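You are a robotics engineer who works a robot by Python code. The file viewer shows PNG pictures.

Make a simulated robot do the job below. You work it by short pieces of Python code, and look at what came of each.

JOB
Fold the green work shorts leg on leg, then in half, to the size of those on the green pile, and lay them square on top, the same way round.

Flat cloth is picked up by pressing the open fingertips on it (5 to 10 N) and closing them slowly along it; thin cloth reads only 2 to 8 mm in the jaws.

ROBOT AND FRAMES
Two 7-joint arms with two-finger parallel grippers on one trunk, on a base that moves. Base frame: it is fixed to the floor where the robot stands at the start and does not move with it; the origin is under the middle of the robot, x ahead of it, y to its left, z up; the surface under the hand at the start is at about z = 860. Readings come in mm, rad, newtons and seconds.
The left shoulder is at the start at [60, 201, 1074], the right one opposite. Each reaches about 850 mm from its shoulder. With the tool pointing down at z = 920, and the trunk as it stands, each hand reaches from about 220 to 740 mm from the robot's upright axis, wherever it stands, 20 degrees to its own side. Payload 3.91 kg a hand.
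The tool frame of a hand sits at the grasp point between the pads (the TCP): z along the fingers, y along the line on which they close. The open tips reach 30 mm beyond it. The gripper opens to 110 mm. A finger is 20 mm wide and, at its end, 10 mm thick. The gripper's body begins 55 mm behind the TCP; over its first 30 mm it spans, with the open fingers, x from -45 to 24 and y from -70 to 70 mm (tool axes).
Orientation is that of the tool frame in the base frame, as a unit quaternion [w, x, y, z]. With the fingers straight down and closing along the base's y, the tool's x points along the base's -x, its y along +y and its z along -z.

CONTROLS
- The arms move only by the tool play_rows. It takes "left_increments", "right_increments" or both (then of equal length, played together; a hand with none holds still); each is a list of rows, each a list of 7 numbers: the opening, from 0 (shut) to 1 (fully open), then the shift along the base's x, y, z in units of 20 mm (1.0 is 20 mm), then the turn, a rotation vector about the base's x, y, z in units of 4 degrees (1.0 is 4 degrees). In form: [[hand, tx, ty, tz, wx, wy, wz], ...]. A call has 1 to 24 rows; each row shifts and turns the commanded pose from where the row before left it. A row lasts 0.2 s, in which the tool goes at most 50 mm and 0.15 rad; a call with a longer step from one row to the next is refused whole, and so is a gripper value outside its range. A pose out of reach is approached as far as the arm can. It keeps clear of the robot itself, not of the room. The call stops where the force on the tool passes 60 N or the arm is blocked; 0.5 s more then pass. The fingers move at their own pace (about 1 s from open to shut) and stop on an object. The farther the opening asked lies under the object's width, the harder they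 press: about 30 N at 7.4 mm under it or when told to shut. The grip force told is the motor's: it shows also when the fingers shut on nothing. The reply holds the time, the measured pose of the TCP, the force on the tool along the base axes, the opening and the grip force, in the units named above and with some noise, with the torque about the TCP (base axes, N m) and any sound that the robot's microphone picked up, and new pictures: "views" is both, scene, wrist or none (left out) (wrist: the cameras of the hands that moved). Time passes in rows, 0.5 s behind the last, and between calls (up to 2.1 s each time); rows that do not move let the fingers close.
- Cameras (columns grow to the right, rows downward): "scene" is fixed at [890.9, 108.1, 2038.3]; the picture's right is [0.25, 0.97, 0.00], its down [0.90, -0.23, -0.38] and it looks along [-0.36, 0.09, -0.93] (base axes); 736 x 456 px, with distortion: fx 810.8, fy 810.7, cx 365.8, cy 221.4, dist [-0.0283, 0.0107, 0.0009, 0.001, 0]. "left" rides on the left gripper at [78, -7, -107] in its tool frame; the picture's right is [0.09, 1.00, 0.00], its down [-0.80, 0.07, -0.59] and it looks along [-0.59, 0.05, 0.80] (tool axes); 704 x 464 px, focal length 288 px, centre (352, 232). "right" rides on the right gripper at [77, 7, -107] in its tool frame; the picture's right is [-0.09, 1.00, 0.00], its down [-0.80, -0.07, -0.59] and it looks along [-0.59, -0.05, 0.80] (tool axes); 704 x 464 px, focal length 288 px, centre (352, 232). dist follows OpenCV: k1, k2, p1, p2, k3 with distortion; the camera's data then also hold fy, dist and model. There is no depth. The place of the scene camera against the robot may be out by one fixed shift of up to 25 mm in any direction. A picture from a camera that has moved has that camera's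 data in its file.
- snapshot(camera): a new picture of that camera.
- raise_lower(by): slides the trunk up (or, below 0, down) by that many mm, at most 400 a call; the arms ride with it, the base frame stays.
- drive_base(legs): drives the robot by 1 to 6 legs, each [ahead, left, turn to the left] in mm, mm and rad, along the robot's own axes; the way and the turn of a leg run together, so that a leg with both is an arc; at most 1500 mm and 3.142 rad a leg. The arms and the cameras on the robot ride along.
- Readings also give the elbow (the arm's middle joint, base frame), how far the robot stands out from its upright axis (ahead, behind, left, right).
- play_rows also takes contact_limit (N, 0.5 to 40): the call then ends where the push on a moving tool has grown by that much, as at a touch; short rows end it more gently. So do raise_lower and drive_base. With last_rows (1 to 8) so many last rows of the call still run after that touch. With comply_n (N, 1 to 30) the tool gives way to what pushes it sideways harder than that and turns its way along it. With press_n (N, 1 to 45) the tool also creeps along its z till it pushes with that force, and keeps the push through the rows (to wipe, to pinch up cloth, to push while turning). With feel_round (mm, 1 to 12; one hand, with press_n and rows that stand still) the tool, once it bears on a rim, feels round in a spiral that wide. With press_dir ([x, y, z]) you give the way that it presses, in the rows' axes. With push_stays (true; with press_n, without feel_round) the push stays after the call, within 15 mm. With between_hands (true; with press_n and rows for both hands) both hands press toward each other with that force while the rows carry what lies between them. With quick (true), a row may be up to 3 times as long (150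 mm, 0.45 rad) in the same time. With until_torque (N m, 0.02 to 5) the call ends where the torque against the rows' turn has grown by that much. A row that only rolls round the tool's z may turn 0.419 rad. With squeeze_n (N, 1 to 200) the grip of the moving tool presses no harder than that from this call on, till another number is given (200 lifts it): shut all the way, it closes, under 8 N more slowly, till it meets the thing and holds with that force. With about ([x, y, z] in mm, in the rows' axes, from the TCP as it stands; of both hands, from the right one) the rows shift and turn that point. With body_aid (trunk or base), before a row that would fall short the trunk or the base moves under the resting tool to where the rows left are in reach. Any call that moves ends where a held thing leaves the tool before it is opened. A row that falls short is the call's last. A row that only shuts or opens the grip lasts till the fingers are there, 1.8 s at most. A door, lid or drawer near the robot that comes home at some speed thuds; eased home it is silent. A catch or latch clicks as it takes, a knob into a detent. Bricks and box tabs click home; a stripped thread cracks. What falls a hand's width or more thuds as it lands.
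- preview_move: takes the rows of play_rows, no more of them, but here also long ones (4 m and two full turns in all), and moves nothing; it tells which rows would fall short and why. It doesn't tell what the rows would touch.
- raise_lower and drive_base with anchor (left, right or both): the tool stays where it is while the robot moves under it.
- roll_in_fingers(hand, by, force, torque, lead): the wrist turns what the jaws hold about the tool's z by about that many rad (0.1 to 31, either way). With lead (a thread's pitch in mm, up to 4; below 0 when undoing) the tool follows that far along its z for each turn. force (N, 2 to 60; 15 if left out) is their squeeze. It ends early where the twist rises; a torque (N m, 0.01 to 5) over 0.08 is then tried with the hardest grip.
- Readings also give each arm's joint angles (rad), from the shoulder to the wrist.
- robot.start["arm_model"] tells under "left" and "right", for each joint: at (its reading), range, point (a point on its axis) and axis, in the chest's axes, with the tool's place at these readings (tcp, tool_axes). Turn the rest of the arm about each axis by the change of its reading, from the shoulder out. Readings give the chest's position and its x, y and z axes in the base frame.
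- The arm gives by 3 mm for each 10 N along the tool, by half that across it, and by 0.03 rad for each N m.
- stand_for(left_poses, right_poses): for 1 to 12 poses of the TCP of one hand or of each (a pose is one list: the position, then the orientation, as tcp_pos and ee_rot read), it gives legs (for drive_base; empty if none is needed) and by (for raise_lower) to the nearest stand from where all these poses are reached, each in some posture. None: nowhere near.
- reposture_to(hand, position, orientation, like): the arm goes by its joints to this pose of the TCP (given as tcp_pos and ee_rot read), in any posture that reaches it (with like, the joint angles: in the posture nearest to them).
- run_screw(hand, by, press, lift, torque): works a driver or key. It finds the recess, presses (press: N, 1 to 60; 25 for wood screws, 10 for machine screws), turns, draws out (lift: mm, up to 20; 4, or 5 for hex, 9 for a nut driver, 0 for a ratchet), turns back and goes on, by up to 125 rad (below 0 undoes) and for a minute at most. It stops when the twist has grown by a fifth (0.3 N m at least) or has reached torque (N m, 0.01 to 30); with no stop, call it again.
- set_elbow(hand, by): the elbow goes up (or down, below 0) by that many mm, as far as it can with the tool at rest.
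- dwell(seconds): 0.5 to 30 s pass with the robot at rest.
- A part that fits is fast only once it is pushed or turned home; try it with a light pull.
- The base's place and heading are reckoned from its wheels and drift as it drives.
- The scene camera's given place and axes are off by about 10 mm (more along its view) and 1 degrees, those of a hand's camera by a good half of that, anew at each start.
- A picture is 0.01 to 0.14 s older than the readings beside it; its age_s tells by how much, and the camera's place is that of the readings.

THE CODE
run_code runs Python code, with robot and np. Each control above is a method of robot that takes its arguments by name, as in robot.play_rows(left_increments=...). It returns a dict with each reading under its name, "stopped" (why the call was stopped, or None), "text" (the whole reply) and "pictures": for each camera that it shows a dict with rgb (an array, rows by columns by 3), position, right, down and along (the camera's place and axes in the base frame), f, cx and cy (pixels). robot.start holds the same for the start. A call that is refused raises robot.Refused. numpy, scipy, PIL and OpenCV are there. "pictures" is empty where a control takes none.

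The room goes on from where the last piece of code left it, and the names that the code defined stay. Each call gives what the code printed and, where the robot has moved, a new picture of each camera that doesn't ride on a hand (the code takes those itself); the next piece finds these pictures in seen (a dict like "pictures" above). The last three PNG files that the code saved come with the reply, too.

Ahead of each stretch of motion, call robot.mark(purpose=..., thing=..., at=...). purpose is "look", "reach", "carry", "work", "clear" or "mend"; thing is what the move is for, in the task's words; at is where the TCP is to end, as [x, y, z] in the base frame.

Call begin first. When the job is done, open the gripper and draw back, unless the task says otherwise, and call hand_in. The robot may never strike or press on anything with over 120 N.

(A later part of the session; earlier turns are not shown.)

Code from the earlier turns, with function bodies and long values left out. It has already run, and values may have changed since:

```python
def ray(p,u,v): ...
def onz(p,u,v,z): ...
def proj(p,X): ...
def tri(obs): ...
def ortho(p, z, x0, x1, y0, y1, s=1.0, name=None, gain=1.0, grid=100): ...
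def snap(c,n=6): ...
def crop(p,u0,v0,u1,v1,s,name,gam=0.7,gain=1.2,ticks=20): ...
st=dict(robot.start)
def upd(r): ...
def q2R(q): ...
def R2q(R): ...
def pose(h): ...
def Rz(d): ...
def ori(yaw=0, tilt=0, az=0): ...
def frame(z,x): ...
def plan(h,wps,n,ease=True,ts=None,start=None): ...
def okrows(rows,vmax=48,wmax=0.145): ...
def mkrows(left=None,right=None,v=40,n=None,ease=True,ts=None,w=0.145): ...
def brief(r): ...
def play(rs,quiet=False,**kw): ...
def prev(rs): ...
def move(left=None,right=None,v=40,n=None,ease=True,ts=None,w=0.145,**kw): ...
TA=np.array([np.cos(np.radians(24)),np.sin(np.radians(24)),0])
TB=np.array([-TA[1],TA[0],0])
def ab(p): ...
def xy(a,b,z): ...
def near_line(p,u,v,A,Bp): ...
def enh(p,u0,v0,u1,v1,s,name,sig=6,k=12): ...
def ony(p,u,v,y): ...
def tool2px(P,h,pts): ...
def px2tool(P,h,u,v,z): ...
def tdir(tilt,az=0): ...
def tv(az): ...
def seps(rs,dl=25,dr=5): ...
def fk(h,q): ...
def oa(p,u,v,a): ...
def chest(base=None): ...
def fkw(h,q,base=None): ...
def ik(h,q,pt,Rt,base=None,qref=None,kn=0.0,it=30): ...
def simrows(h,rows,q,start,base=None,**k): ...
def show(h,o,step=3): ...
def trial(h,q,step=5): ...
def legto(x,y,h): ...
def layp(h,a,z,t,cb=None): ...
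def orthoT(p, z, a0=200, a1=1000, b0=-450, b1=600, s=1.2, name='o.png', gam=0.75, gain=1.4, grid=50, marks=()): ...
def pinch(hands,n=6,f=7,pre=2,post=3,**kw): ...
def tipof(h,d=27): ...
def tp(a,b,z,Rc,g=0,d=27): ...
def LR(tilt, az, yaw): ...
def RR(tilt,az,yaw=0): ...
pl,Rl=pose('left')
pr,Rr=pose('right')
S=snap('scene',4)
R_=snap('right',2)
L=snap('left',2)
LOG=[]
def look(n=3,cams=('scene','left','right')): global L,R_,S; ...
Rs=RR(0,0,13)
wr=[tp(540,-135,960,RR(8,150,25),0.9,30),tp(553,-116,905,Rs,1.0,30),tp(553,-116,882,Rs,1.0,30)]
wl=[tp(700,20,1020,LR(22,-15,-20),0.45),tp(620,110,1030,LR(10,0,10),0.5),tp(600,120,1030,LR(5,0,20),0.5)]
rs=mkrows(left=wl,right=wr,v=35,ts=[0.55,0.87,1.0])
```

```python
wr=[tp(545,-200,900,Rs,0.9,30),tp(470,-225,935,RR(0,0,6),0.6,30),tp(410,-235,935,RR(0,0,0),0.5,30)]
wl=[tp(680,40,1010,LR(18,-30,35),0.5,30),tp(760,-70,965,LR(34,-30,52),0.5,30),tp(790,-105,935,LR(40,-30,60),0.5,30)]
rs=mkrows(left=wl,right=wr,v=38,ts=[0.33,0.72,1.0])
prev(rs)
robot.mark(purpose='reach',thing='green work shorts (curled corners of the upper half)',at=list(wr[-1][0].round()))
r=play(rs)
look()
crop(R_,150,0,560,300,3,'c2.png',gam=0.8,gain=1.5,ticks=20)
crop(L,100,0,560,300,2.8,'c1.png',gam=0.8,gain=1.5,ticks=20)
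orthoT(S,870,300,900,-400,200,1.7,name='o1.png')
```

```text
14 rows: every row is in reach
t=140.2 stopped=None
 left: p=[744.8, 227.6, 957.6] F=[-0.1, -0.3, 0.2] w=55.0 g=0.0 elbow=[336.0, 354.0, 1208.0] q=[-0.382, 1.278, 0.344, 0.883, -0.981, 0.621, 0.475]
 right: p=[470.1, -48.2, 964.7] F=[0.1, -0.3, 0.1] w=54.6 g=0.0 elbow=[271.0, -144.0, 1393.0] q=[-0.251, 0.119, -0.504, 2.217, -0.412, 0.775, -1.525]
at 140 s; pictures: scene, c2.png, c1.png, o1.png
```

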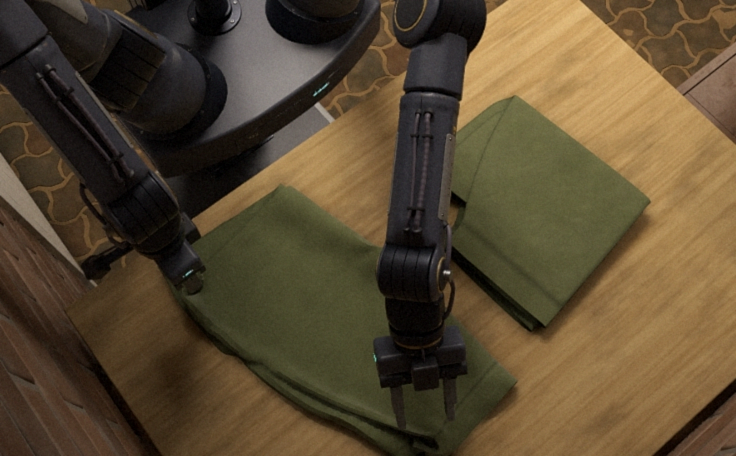

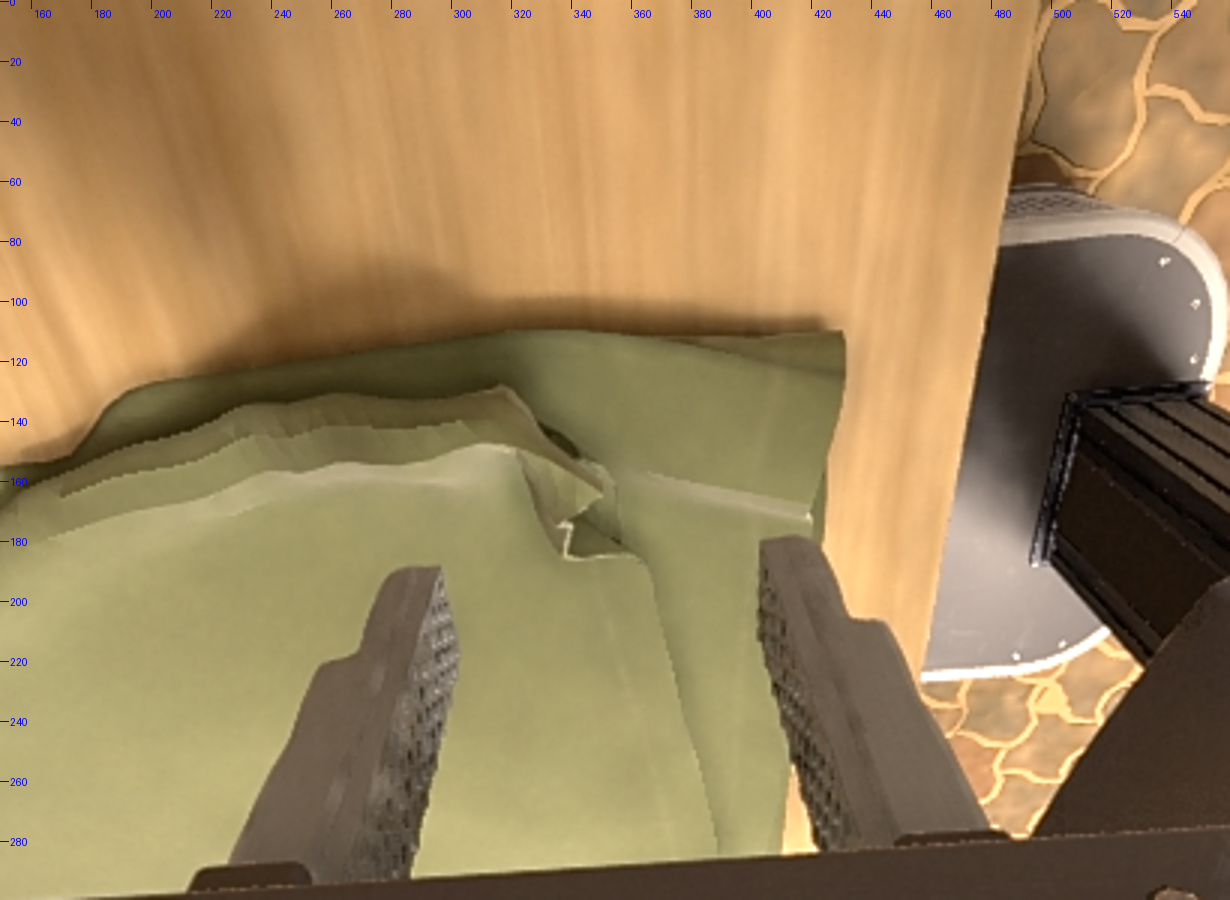

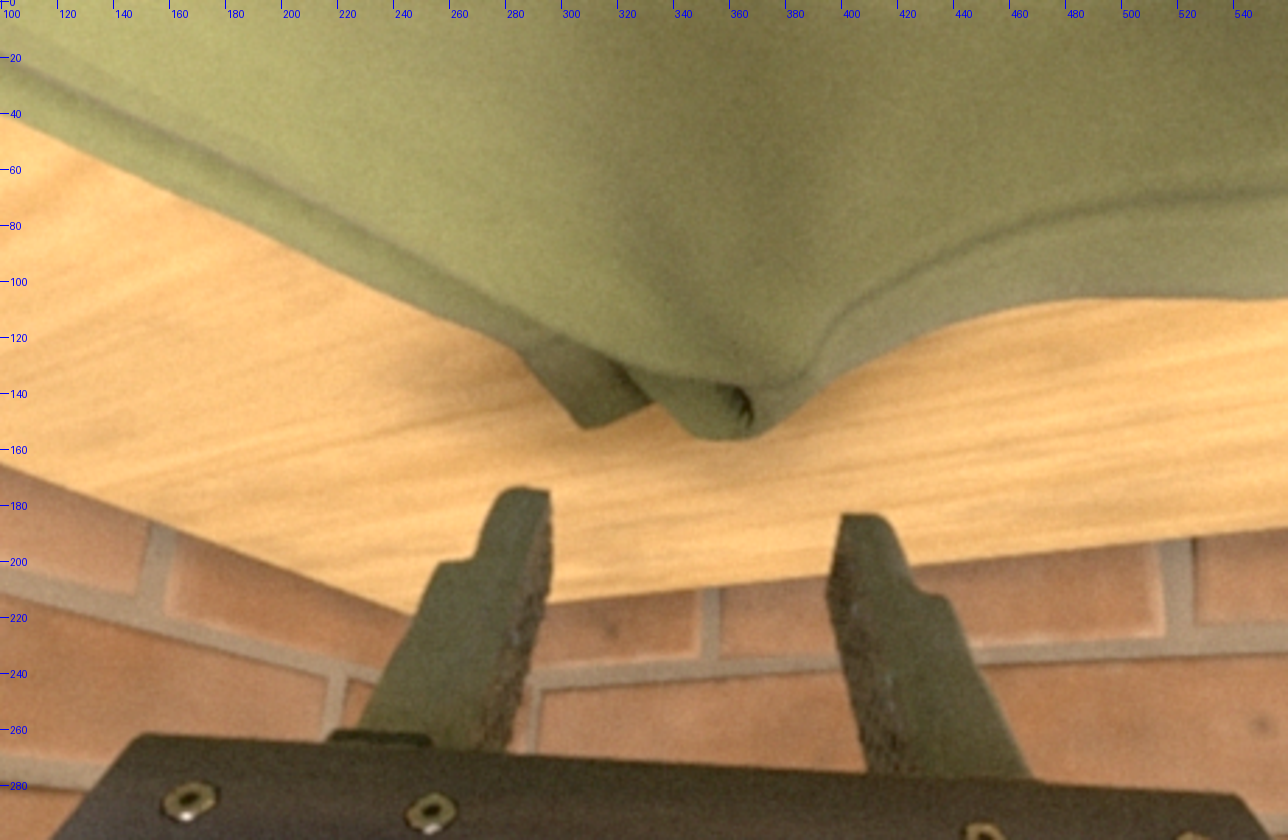

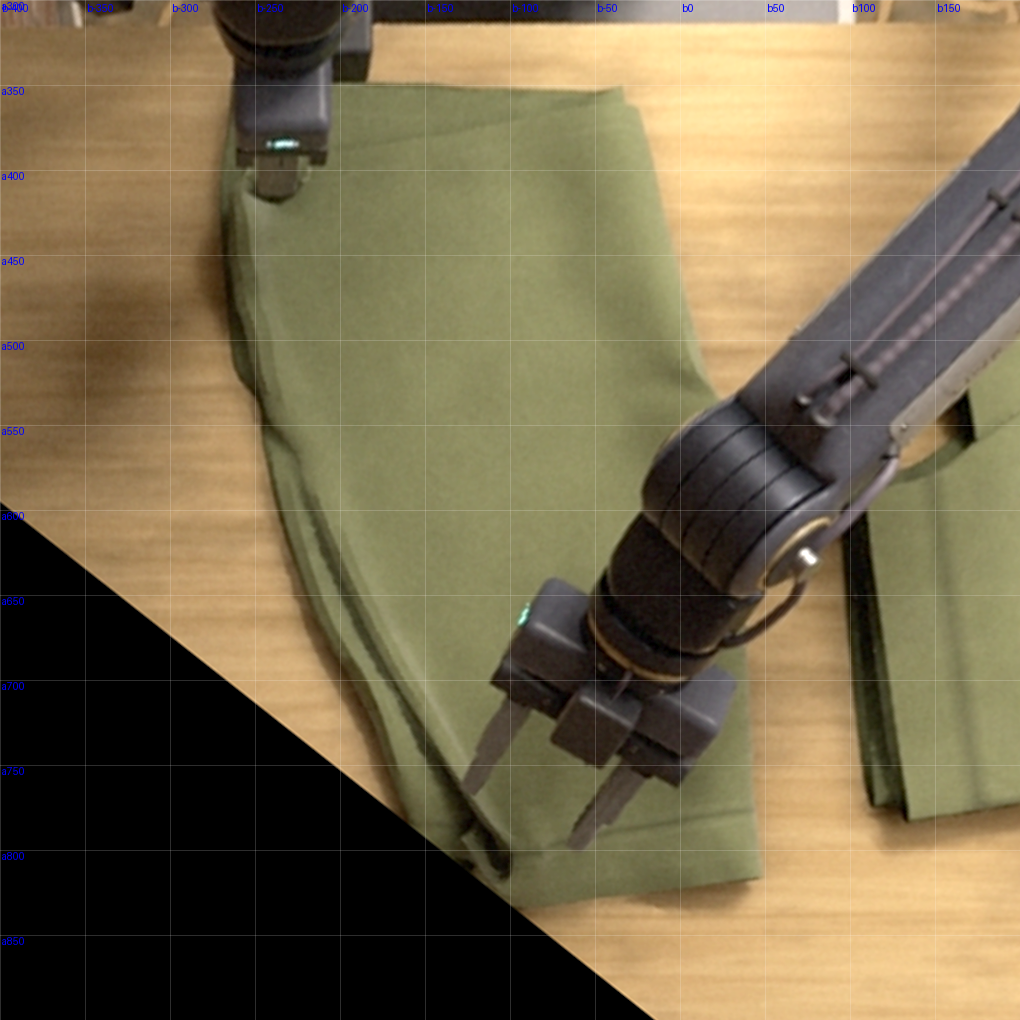

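```python
S=snap('scene',16)
crop(S,375,400,475,456,12,'c1.png',gam=0.8,gain=2.2,ticks=10)
def abz(X): return np.r_[ab(X),round(X[2])]
for uv in [(355,156),(366,148),(325,132),(308,152),(283,122),(385,138)]:
    print('L',uv,[abz(onz(L,*uv,z)) for z in (865,880,895)])
for uv in [(316,128),(350,163),(338,175),(338,186),(363,186),(431,110),(388,283),(410,283),(490,40),(457,225),(175,150)]:
    print('R',uv,[abz(onz(R_,*uv,z)) for z in (862,875,890)])
Rp=LOG[-2]['right']
print(abz(tri([(Rp,612,157),(R_,322,150)])[0]),abz(tri([(Rp,630,200),(R_,363,186)])[0]))
crop(R_,280,100,440,230,7,'c2.png',gam=0.9,gain=1.6,ticks=10)
```

```text
L (355, 156) [array([ 863., -142.,  865.]), array([ 838., -129.,  880.]), array([ 814., -117.,  895.])]
L (366, 148) [array([ 854., -128.,  865.]), array([ 831., -117.,  880.]), array([ 807., -106.,  895.])]
L (325, 132) [array([ 822., -147.,  865.]), array([ 802., -134.,  880.]), array([ 783., -121.,  895.])]
L (308, 152) [array([ 842., -177.,  865.]), array([ 820., -160.,  880.]), array([ 798., -144.,  895.])]
L (283, 122) [array([ 799., -170.,  865.]), array([ 783., -154.,  880.]), array([ 766., -138.,  895.])]
L (385, 138) [array([ 846., -108.,  865.]), array([823., -99., 880.]), array([801., -91., 895.])]
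R (316, 128) [array([ 434., -252.,  862.]), array([ 432., -256.,  875.]), array([ 430., -260.,  890.])]
R (350, 163) [array([ 412., -224.,  862.]), array([ 412., -229.,  875.]), array([ 411., -236.,  890.])]
R (338, 175) [array([ 423., -215.,  862.]), array([ 422., -221.,  875.]), array([ 420., -228.,  890.])]
R (338, 186) [array([ 424., -205.,  862.]), array([ 423., -212.,  875.]), array([ 421., -219.,  890.])]
R (363, 186) [array([ 404., -203.,  862.]), array([ 404., -210.,  875.]), array([ 404., -218.,  890.])]
R (431, 110) [array([ 353., -257.,  862.]), array([ 356., -261.,  875.]), array([ 360., -265.,  890.])]
R (388, 283) [array([386., -89., 862.]), array([ 387., -103.,  875.]), array([ 388., -119.,  890.])]
R (410, 283) [array([363., -87., 862.]), array([ 365., -101.,  875.]), array([ 368., -117.,  890.])]
R (490, 40) [array([ 320., -295.,  862.]), array([ 325., -296.,  875.]), array([ 331., -297.,  890.])]
R (457, 225) [array([ 323., -157.,  862.]), array([ 328., -167.,  875.]), array([ 334., -178.,  890.])]
R (175, 150) [array([ 542., -246.,  862.]), array([ 534., -250.,  875.]), array([ 524., -255.,  890.])]
[ 431. -235.  870.] [ 404. -209.  871.]
at 140 s; pictures: c1.png, c2.png
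```

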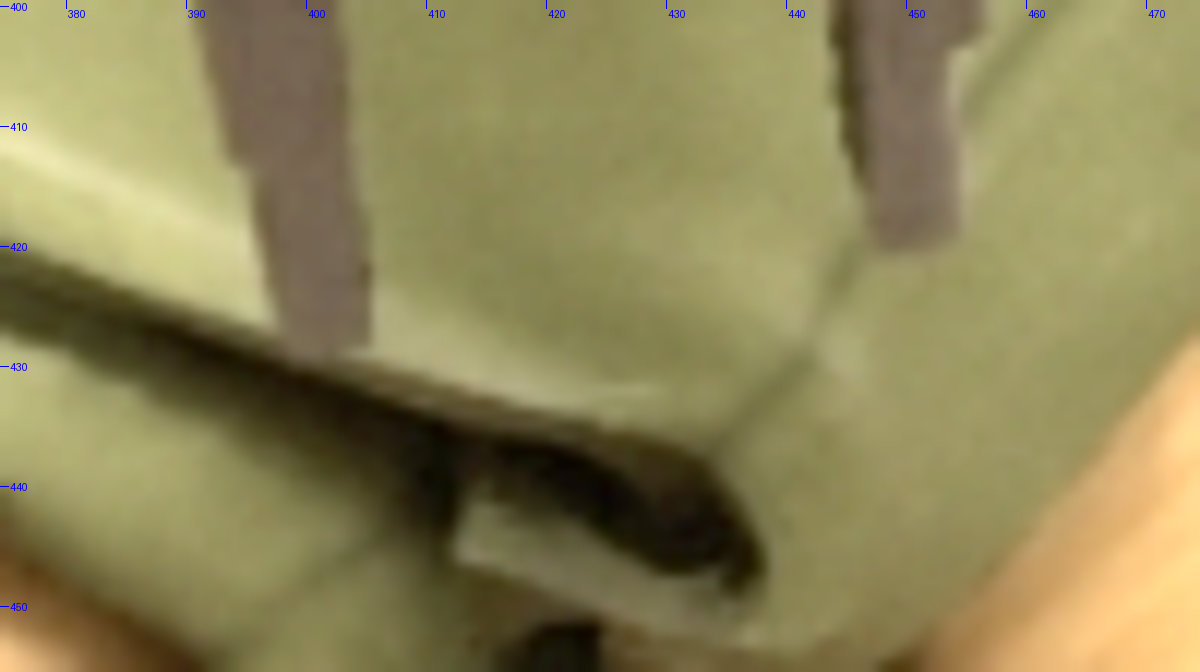

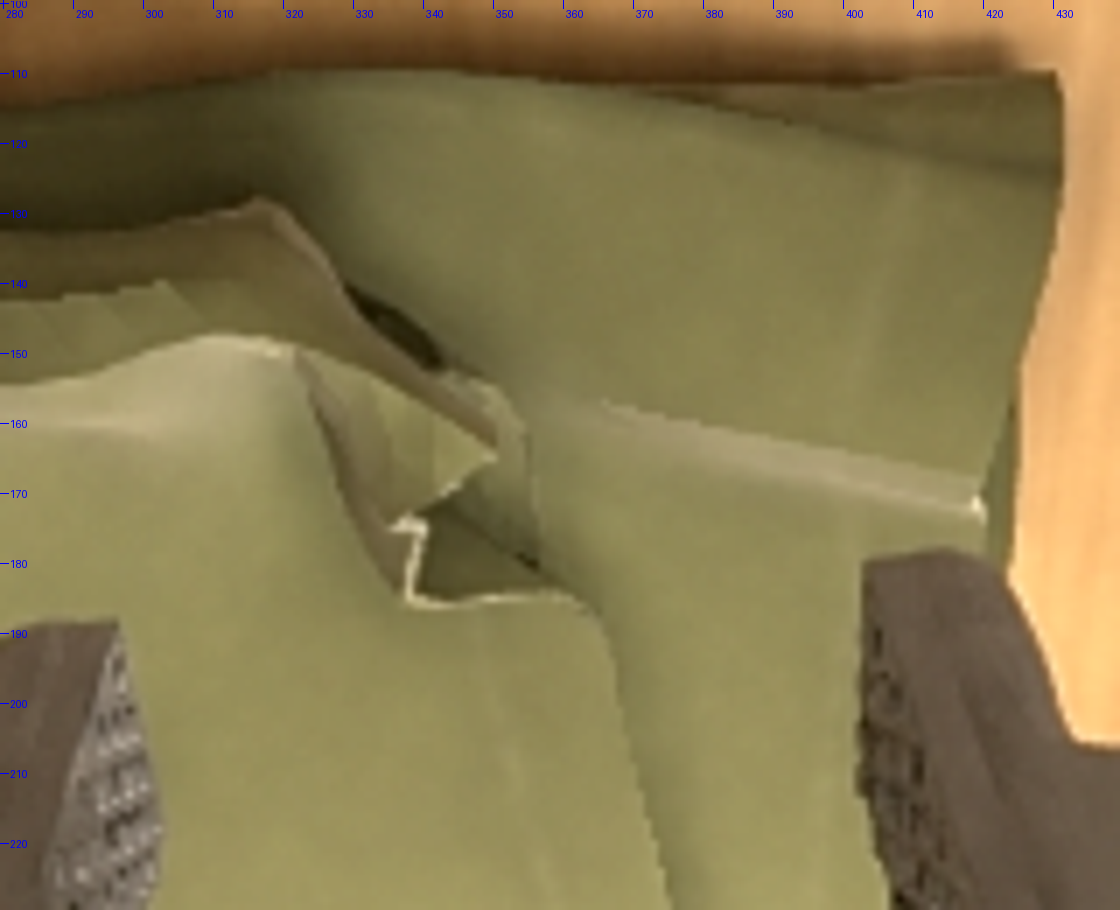

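```python
RLb=LR(46,-33,57)
robot.mark(purpose='reach',thing='green work shorts (upper hem corner)',at=list(tp(420,-232,879,RR(0,0,-10),0.45,30)[0].round()))
rs=mkrows(left=[tp(803,-88,900,RLb,0.3,30),tp(808,-88,884,RLb,0.2,30)],right=[tp(419,-232,900,RR(0,0,-10),0.45,30),tp(420,-232,879,RR(0,0,-10),0.45,30)],v=20,ts=[0.65,1])
rs['right']+=[[g,0,0,0,0,0,0] for g in (0.2,0,0)]; rs['left']+=[[0.2,0,0,0,0,0,0]]*3
r=play(rs)
look(2)
crop(R_,200,60,520,290,3.5,'c2.png',gam=0.8,gain=1.5,ticks=20)
crop(L,150,60,560,290,3,'c1.png',gam=0.8,gain=1.5,ticks=20)
```

```text
t=143.6 stopped=None
 left: p=[752.7, 251.6, 904.5] F=[0.1, -0.1, 0.3] w=22.6 g=0.1 elbow=[341.0, 370.0, 1186.0] q=[-0.314, 1.328, 0.262, 0.956, -1.059, 0.347, 0.518]
 right: p=[477.9, -40.3, 910.1] F=[0.1, 0.0, 0.5] w=1.9 g=30.5 elbow=[326.0, -105.0, 1382.0] q=[-0.178, 0.321, -0.511, 2.231, -0.339, 0.548, -1.417]
at 144 s; pictures: scene, c2.png, c1.png
```

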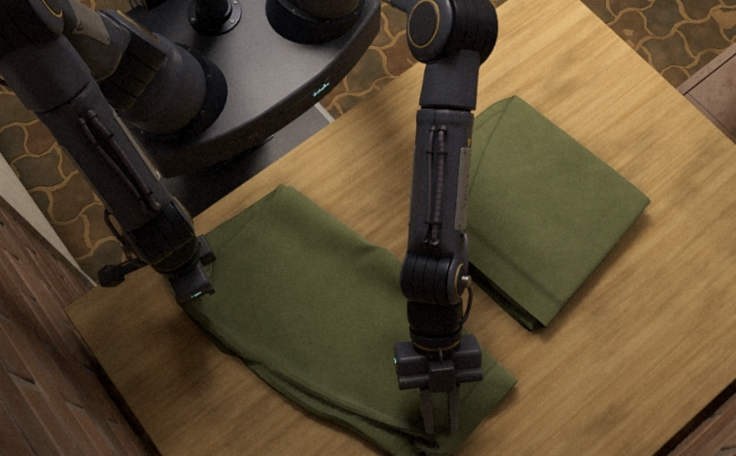

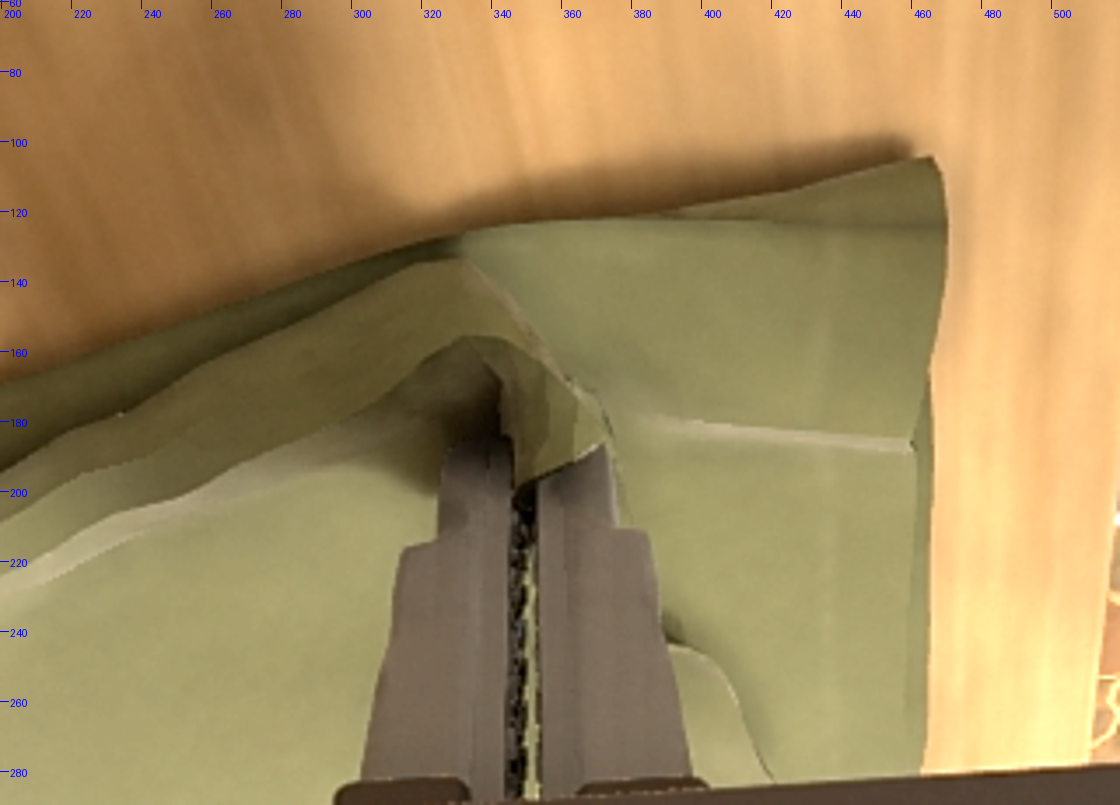

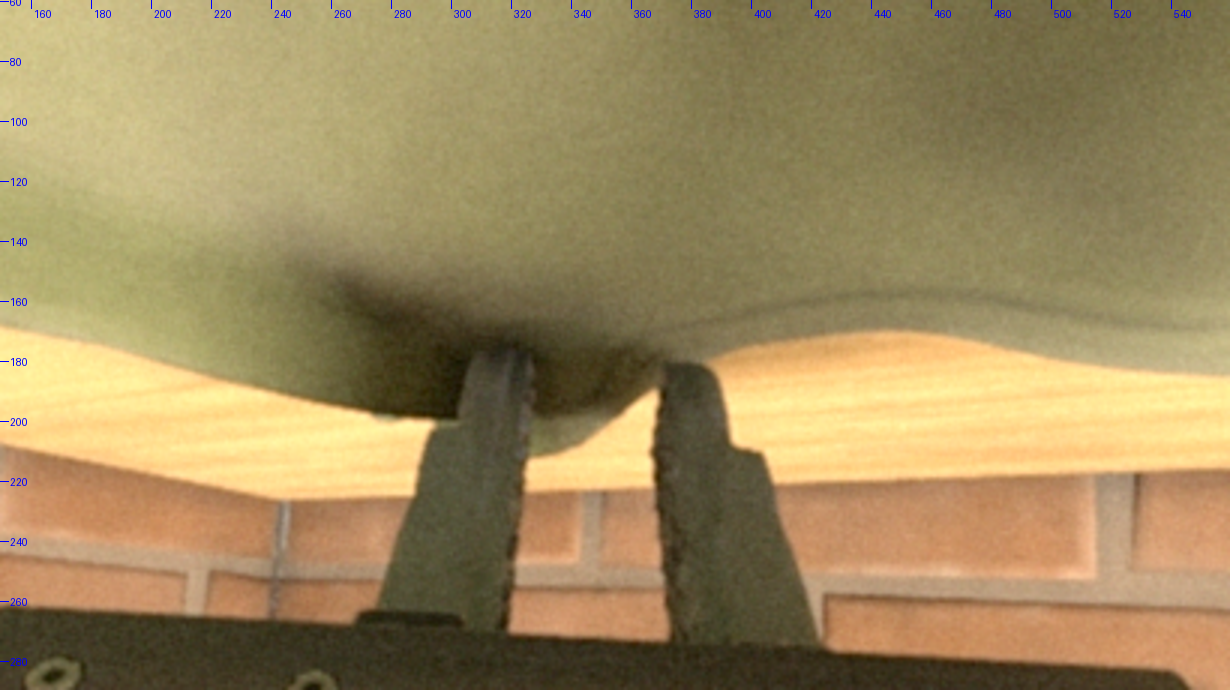

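```python
robot.mark(purpose='work',thing='green work shorts (even up the corners)',at=list(tp(372,-236,884,RR(0,0,-10),0,30)[0].round()))
r=move(left=[tp(813,-115,881,RLb,0.2,30),tp(820,-165,881,LR(47,-33,57),0.2,30)],right=[tp(400,-234,892,RR(0,0,-10),0,30),tp(372,-236,886,RR(0,0,-10),0,30)],v=11,ts=[0.4,1])
look(2)
crop(R_,0,60,560,290,2.3,'c2.png',gam=0.8,gain=1.5,ticks=20)
crop(L,150,60,560,290,3,'c1.png',gam=0.8,gain=1.5,ticks=20)
orthoT(S,870,300,900,-400,200,1.7,name='o1.png')
```

```text
t=146.1 stopped=None
 left: p=[794.7, 186.3, 901.6] F=[-0.2, -0.5, 0.3] w=21.4 g=0.1 elbow=[362.0, 309.0, 1132.0] q=[-0.436, 1.546, 0.34, 0.579, -0.997, 0.487, 0.407]
 right: p=[435.7, -63.9, 915.6] F=[1.1, 0.6, 0.0] w=1.9 g=30.3 elbow=[291.0, -131.0, 1391.0] q=[-0.206, 0.187, -0.579, 2.375, -0.469, 0.525, -1.354]
at 146 s; pictures: scene, c2.png, c1.png, o1.png
```

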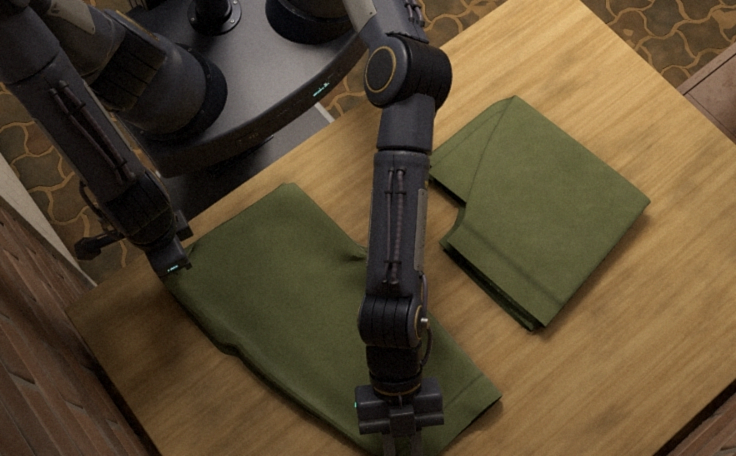

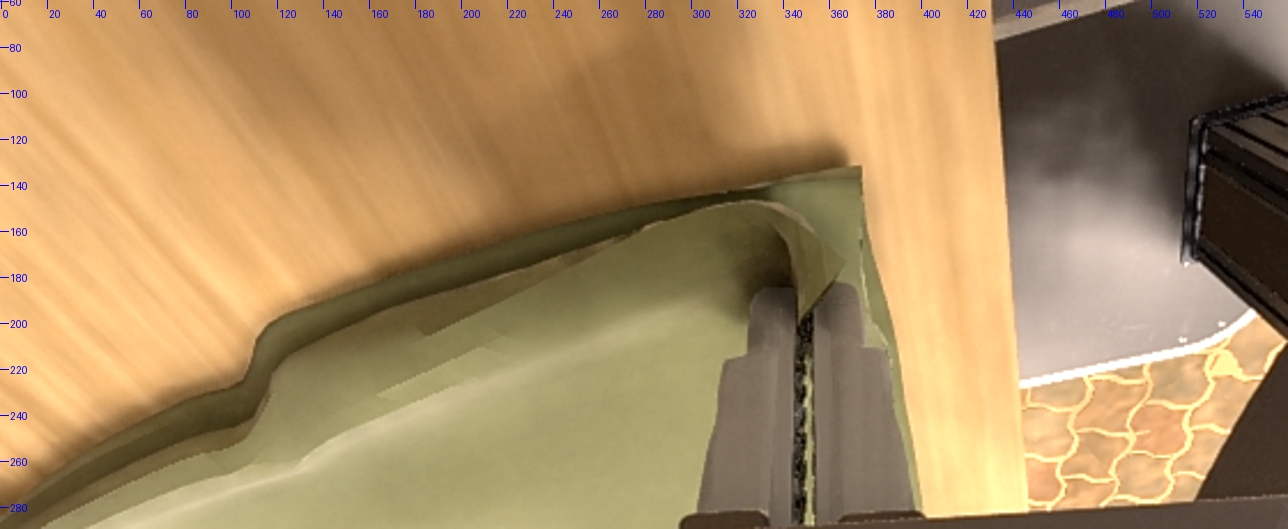

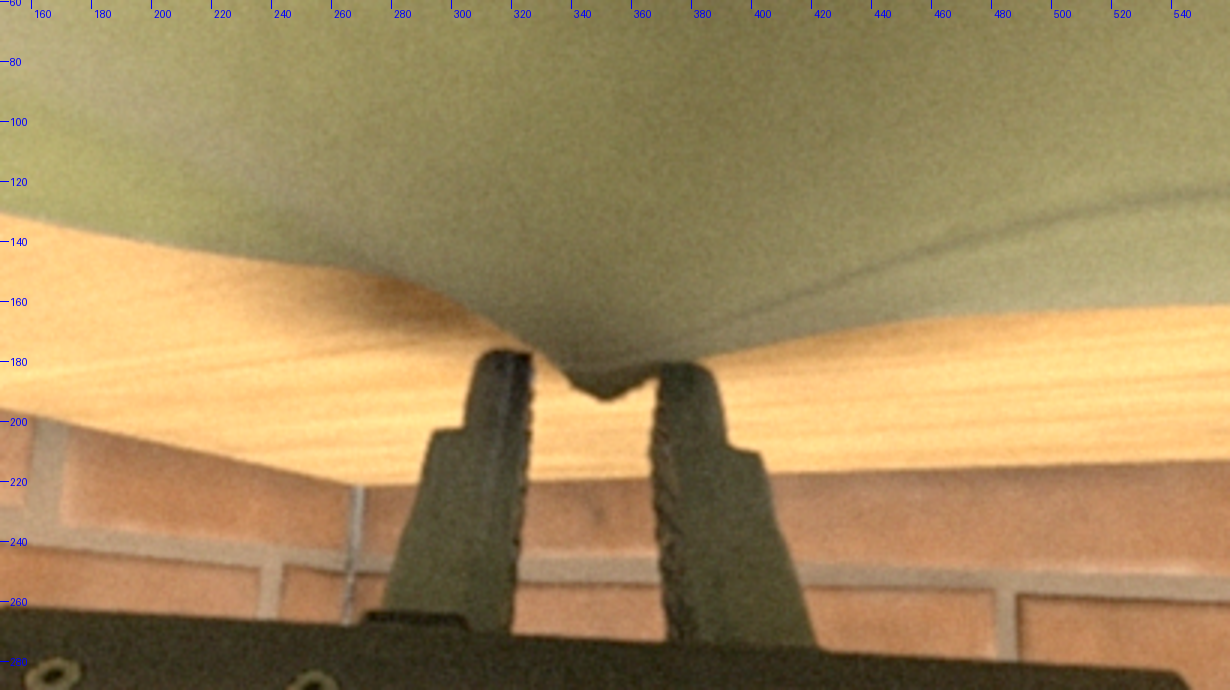

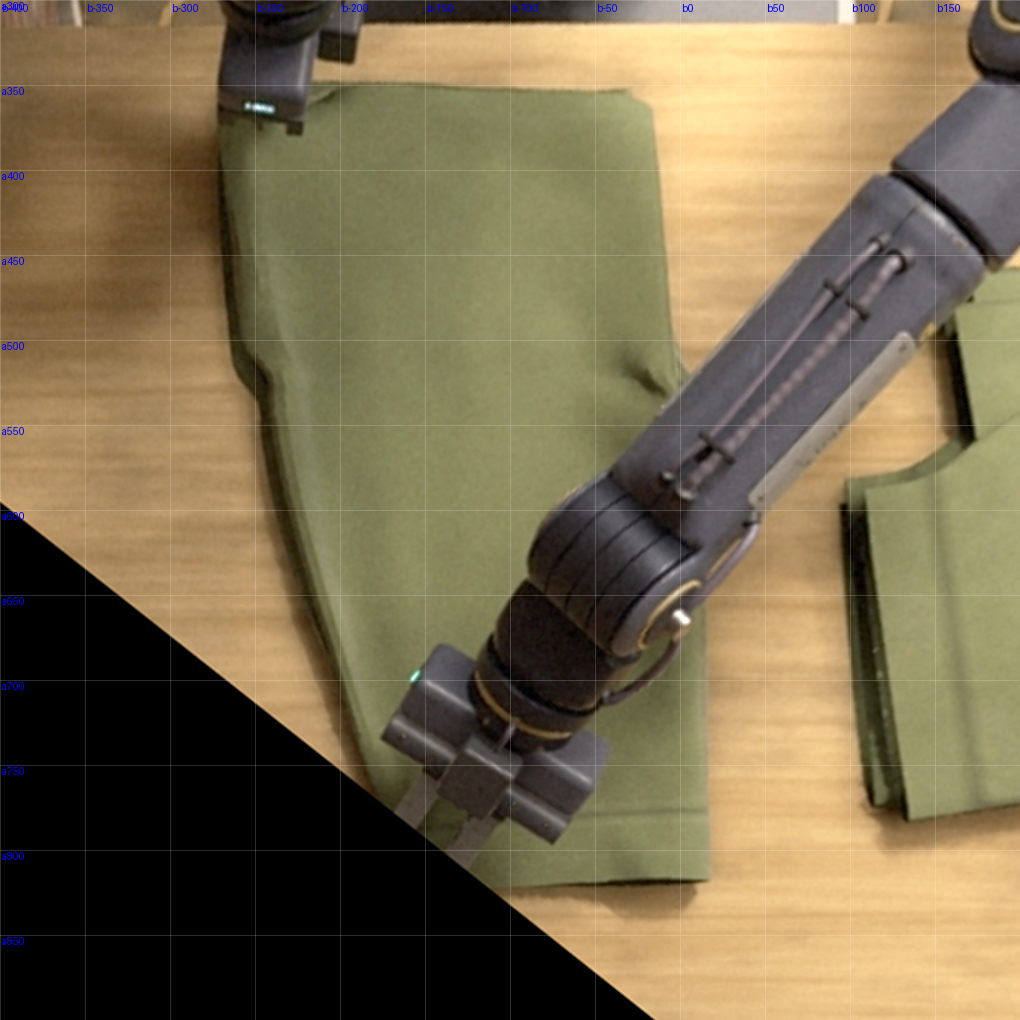

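```python
pl,Rl=pose('left'); pr,Rr=pose('right')
robot.mark(purpose='clear',thing='green work shorts',at=list(tp(440,-245,960,RR(0,0,-10),0,30)[0].round()))
r=play({'left':[[0.2,0,0,0,0,0,0]],'right':[[0.25,0,0,0,0,0,0]]},quiet=True)
r=move(left=[(pl+[0,0,35],None,0.25),tp(770,-110,985,LR(30,-33,62),0.4,30)],right=[(pr+[0,0,35]-TA*4,None,0.3),tp(420,-240,975,RR(0,0,-15),0.4,30)],n=6,ts=[0.35,1])
look(3)
crop(R_,0,0,560,290,2.3,'c2.png',gam=0.8,gain=1.5,ticks=20)
crop(L,100,0,600,290,2.6,'c1.png',gam=0.8,gain=1.5,ticks=20)
orthoT(S,870,300,900,-400,200,1.7,name='o1.png')
```

```text
t=149.0 stopped=None
 left: p=[733.3, 214.7, 1011.2] F=[-0.1, -0.3, 0.1] w=43.5 g=0.0 elbow=[337.0, 339.0, 1208.0] q=[-0.428, 1.29, 0.482, 0.648, -0.855, 1.0, 0.314]
 right: p=[481.3, -48.8, 1005.2] F=[-0.2, -0.1, 0.3] w=45.0 g=0.0 elbow=[251.0, -160.0, 1393.0] q=[-0.305, 0.044, -0.503, 2.122, -0.398, 0.951, -1.276]
at 149 s; pictures: scene, c2.png, c1.png, o1.png
```

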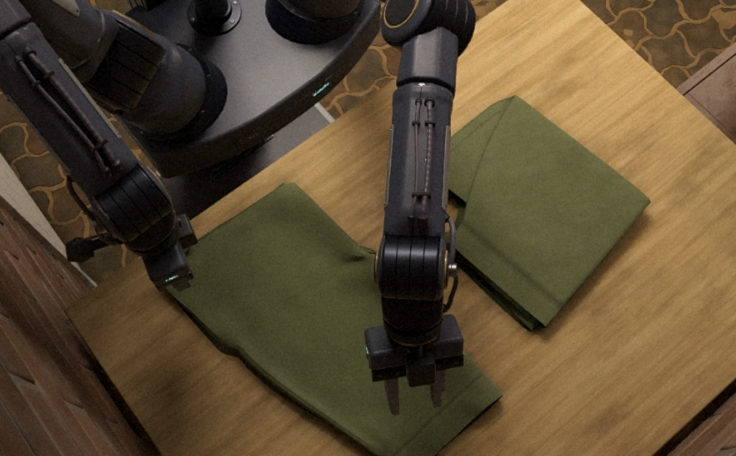

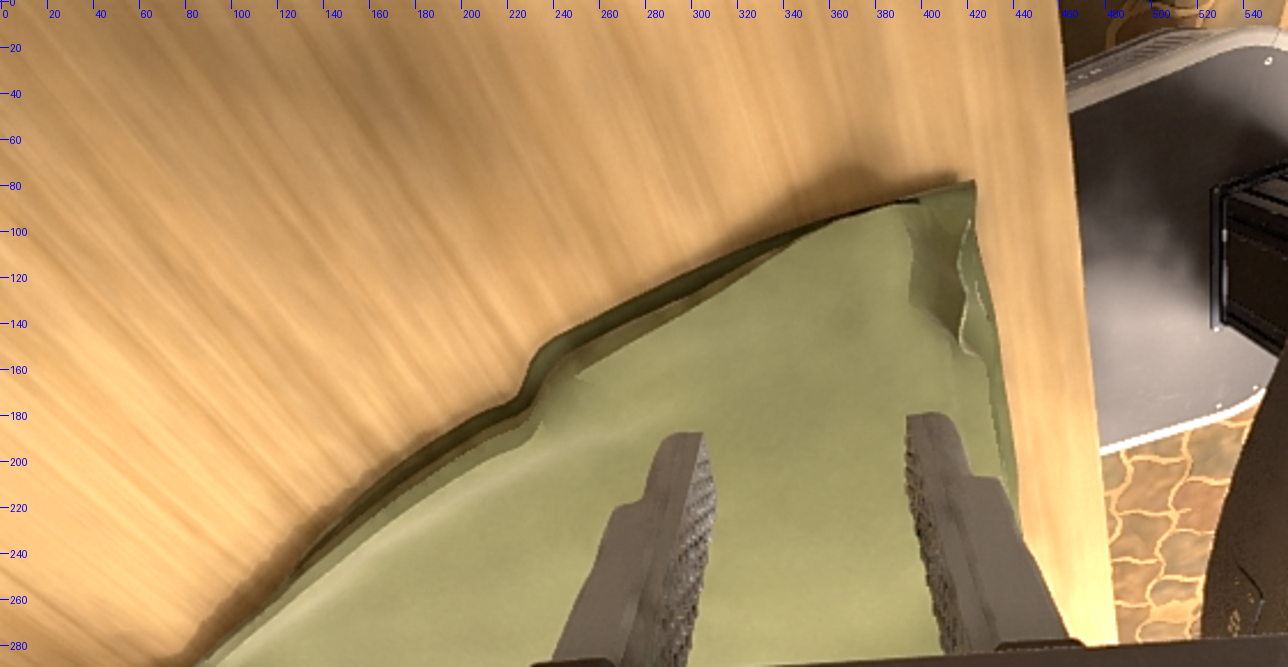

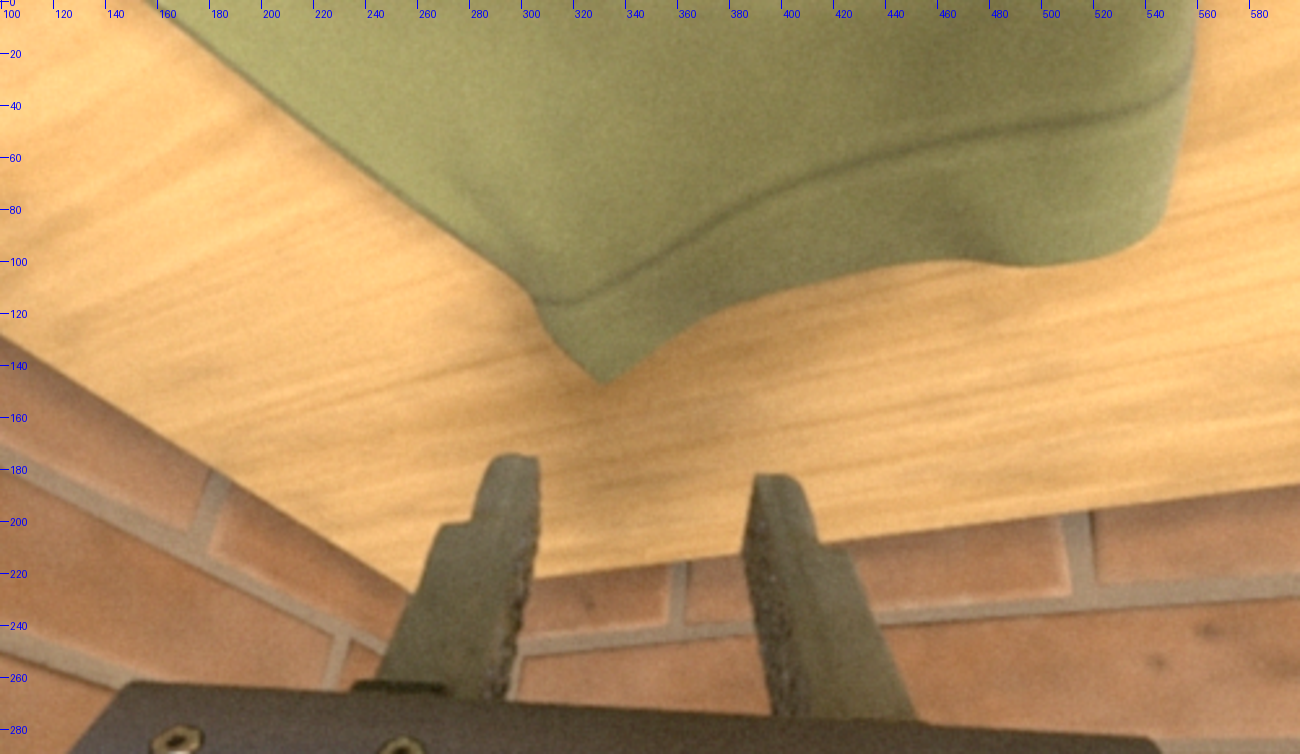

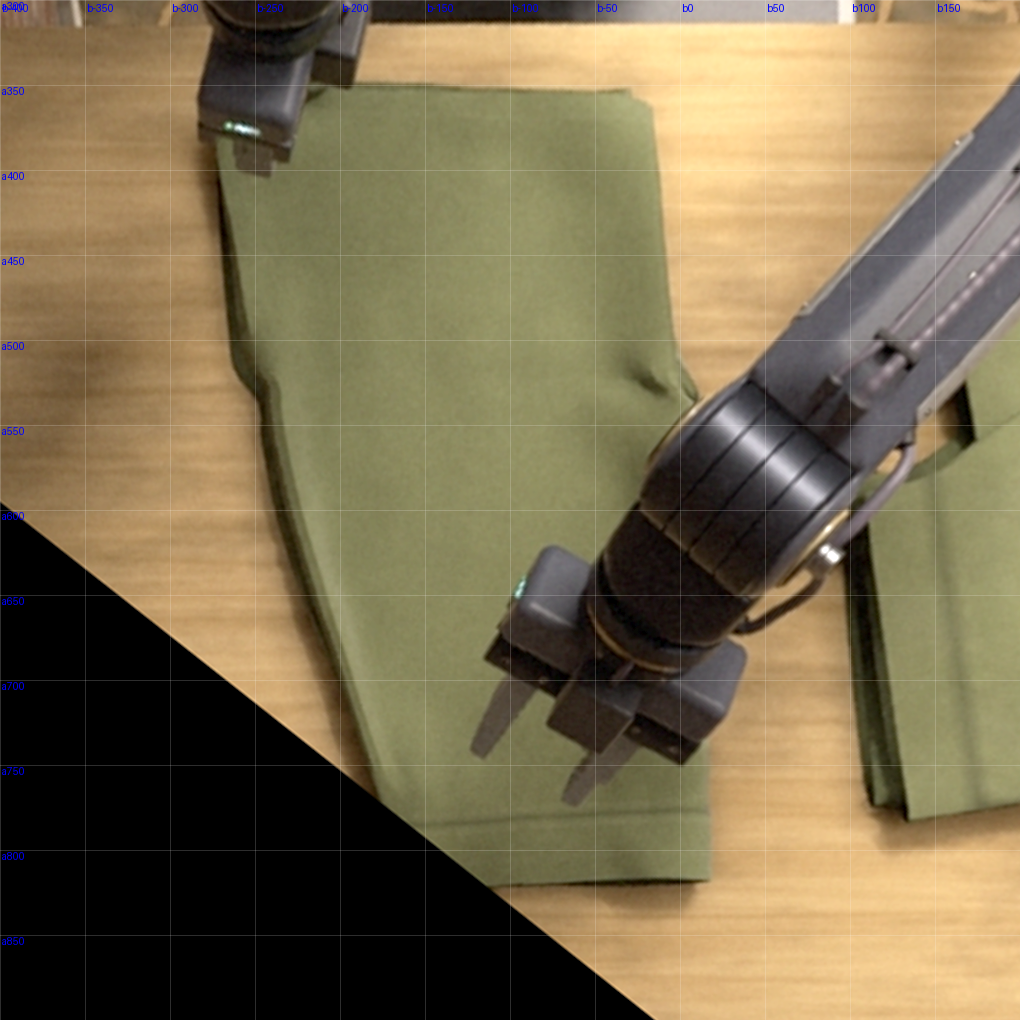

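```python
for uv,z in [((332,147),872),((400,110),872),((460,100),875),((530,96),888),((305,115),872)]:
    print('waist',uv,abz(onz(L,*uv,z)))
for uv in [(228,170),(200,180),(160,212),(422,78),(443,230)]: print('R',uv,abz(onz(R_,*uv,866)))
def RF(tilt,az,yaw=0): return ori(24+yaw,tilt,24+az)
wl=[tp(640,-10,990,RF(10,-50,-10),0.5,30),tp(560,8,945,RF(7,-90),0.5,30)]
wr=[tp(500,-238,975,RF(4,90,35),0.5,30),tp(560,-232,945,RF(7,90),0.5,30)]
rs=mkrows(left=wl,right=wr,v=36,ts=[0.6,1.0])
prev(rs)
for h in rs: show(h,simrows(h,rs[h],st[h+'_joint angles'],pose(h)),5)
print(seps(rs,0,0))
```

```text
waist (332, 147) [ 844. -178.  872.]
waist (400, 110) [ 822. -101.  872.]
waist (460, 100) [825. -54. 875.]
waist (530, 96) [826. -10. 888.]
waist (305, 115) [ 799. -181.  872.]
R (228, 170) [ 538. -248.  866.]
R (200, 180) [ 568. -248.  866.]
R (160, 212) [ 628. -232.  866.]
R (422, 78) [ 355. -261.  866.]
R (443, 230) [ 364. -111.  866.]
13 rows: every row is in reach
left 0 [-0.41  1.25  0.48  0.71 -0.85  1.01  0.35] err 0.0 elbow [446. 180.] 1217.0 wrist [667. -39.] 1193.0
left 5 [-0.32  1.01  0.47  1.08 -0.73  1.14  0.61] err 0.0 elbow [424. 242.] 1273.0 wrist [626.  11.] 1218.0
left 10 [-0.26  0.88  0.46  1.41 -0.63  1.11  0.88] err 0.0 elbow [402. 274.] 1300.0 wrist [574.  36.] 1195.0
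left 12 [-0.26  0.87  0.45  1.48 -0.62  1.07  0.95] err 0.0 elbow [401. 276.] 1301.0 wrist [560.  37.] 1178.0
right 0 [-0.3   0.07 -0.5   2.1  -0.38  0.95 -1.24] err 0.0 elbow [ 173. -248.] 1393.0 wrist [ 426. -242.] 1210.0
right 5 [-0.29  0.23 -0.54  1.92 -0.21  0.97 -0.9 ] err 0.0 elbow [ 226. -231.] 1390.0 wrist [ 480. -252.] 1210.0
right 10 [-0.26  0.46 -0.59  1.71  0.02  0.98 -0.44] err 0.0 elbow [ 297. -206.] 1371.0 wrist [ 544. -259.] 1190.0
right 12 [-0.25  0.53 -0.61  1.66  0.09  0.97 -0.33] err 0.0 elbow [ 316. -199.] 1363.0 wrist [ 560. -261.] 1178.0
[355. 343. 330. 315. 301. 288. 277. 267. 260. 254. 250. 248. 247.]
at 149 s; pictures: scene
```

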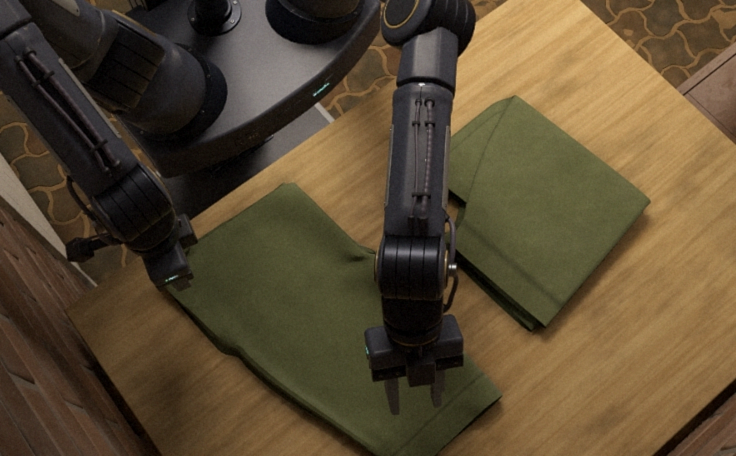

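```python
robot.mark(purpose='reach',thing='green work shorts (both ends of the half-fold line)',at=list(wr[-1][0].round()))
r=play(rs)
look(3)
crop(R_,100,0,600,290,2.6,'c2.png',gam=0.8,gain=1.5,ticks=20)
orthoT(L,872,440,700,-130,130,3.5,name='o2.png',grid=20)
orthoT(R_,868,440,700,-360,-100,3.5,name='o1.png',grid=20)
```

```text
t=152.1 stopped=None
 left: p=[506.6, 238.5, 975.1] F=[-0.2, -0.2, 0.0] w=53.4 g=0.2 elbow=[252.0, 414.0, 1303.0] q=[-0.272, 0.869, 0.442, 1.487, -0.607, 1.063, 0.949]
 right: p=[607.3, 13.7, 973.8] F=[0.0, -0.1, 0.5] w=54.2 g=0.1 elbow=[367.0, -47.0, 1364.0] q=[-0.278, 0.534, -0.646, 1.663, 0.105, 0.974, -0.346]
at 152 s; pictures: scene, c2.png, o2.png, o1.png
```

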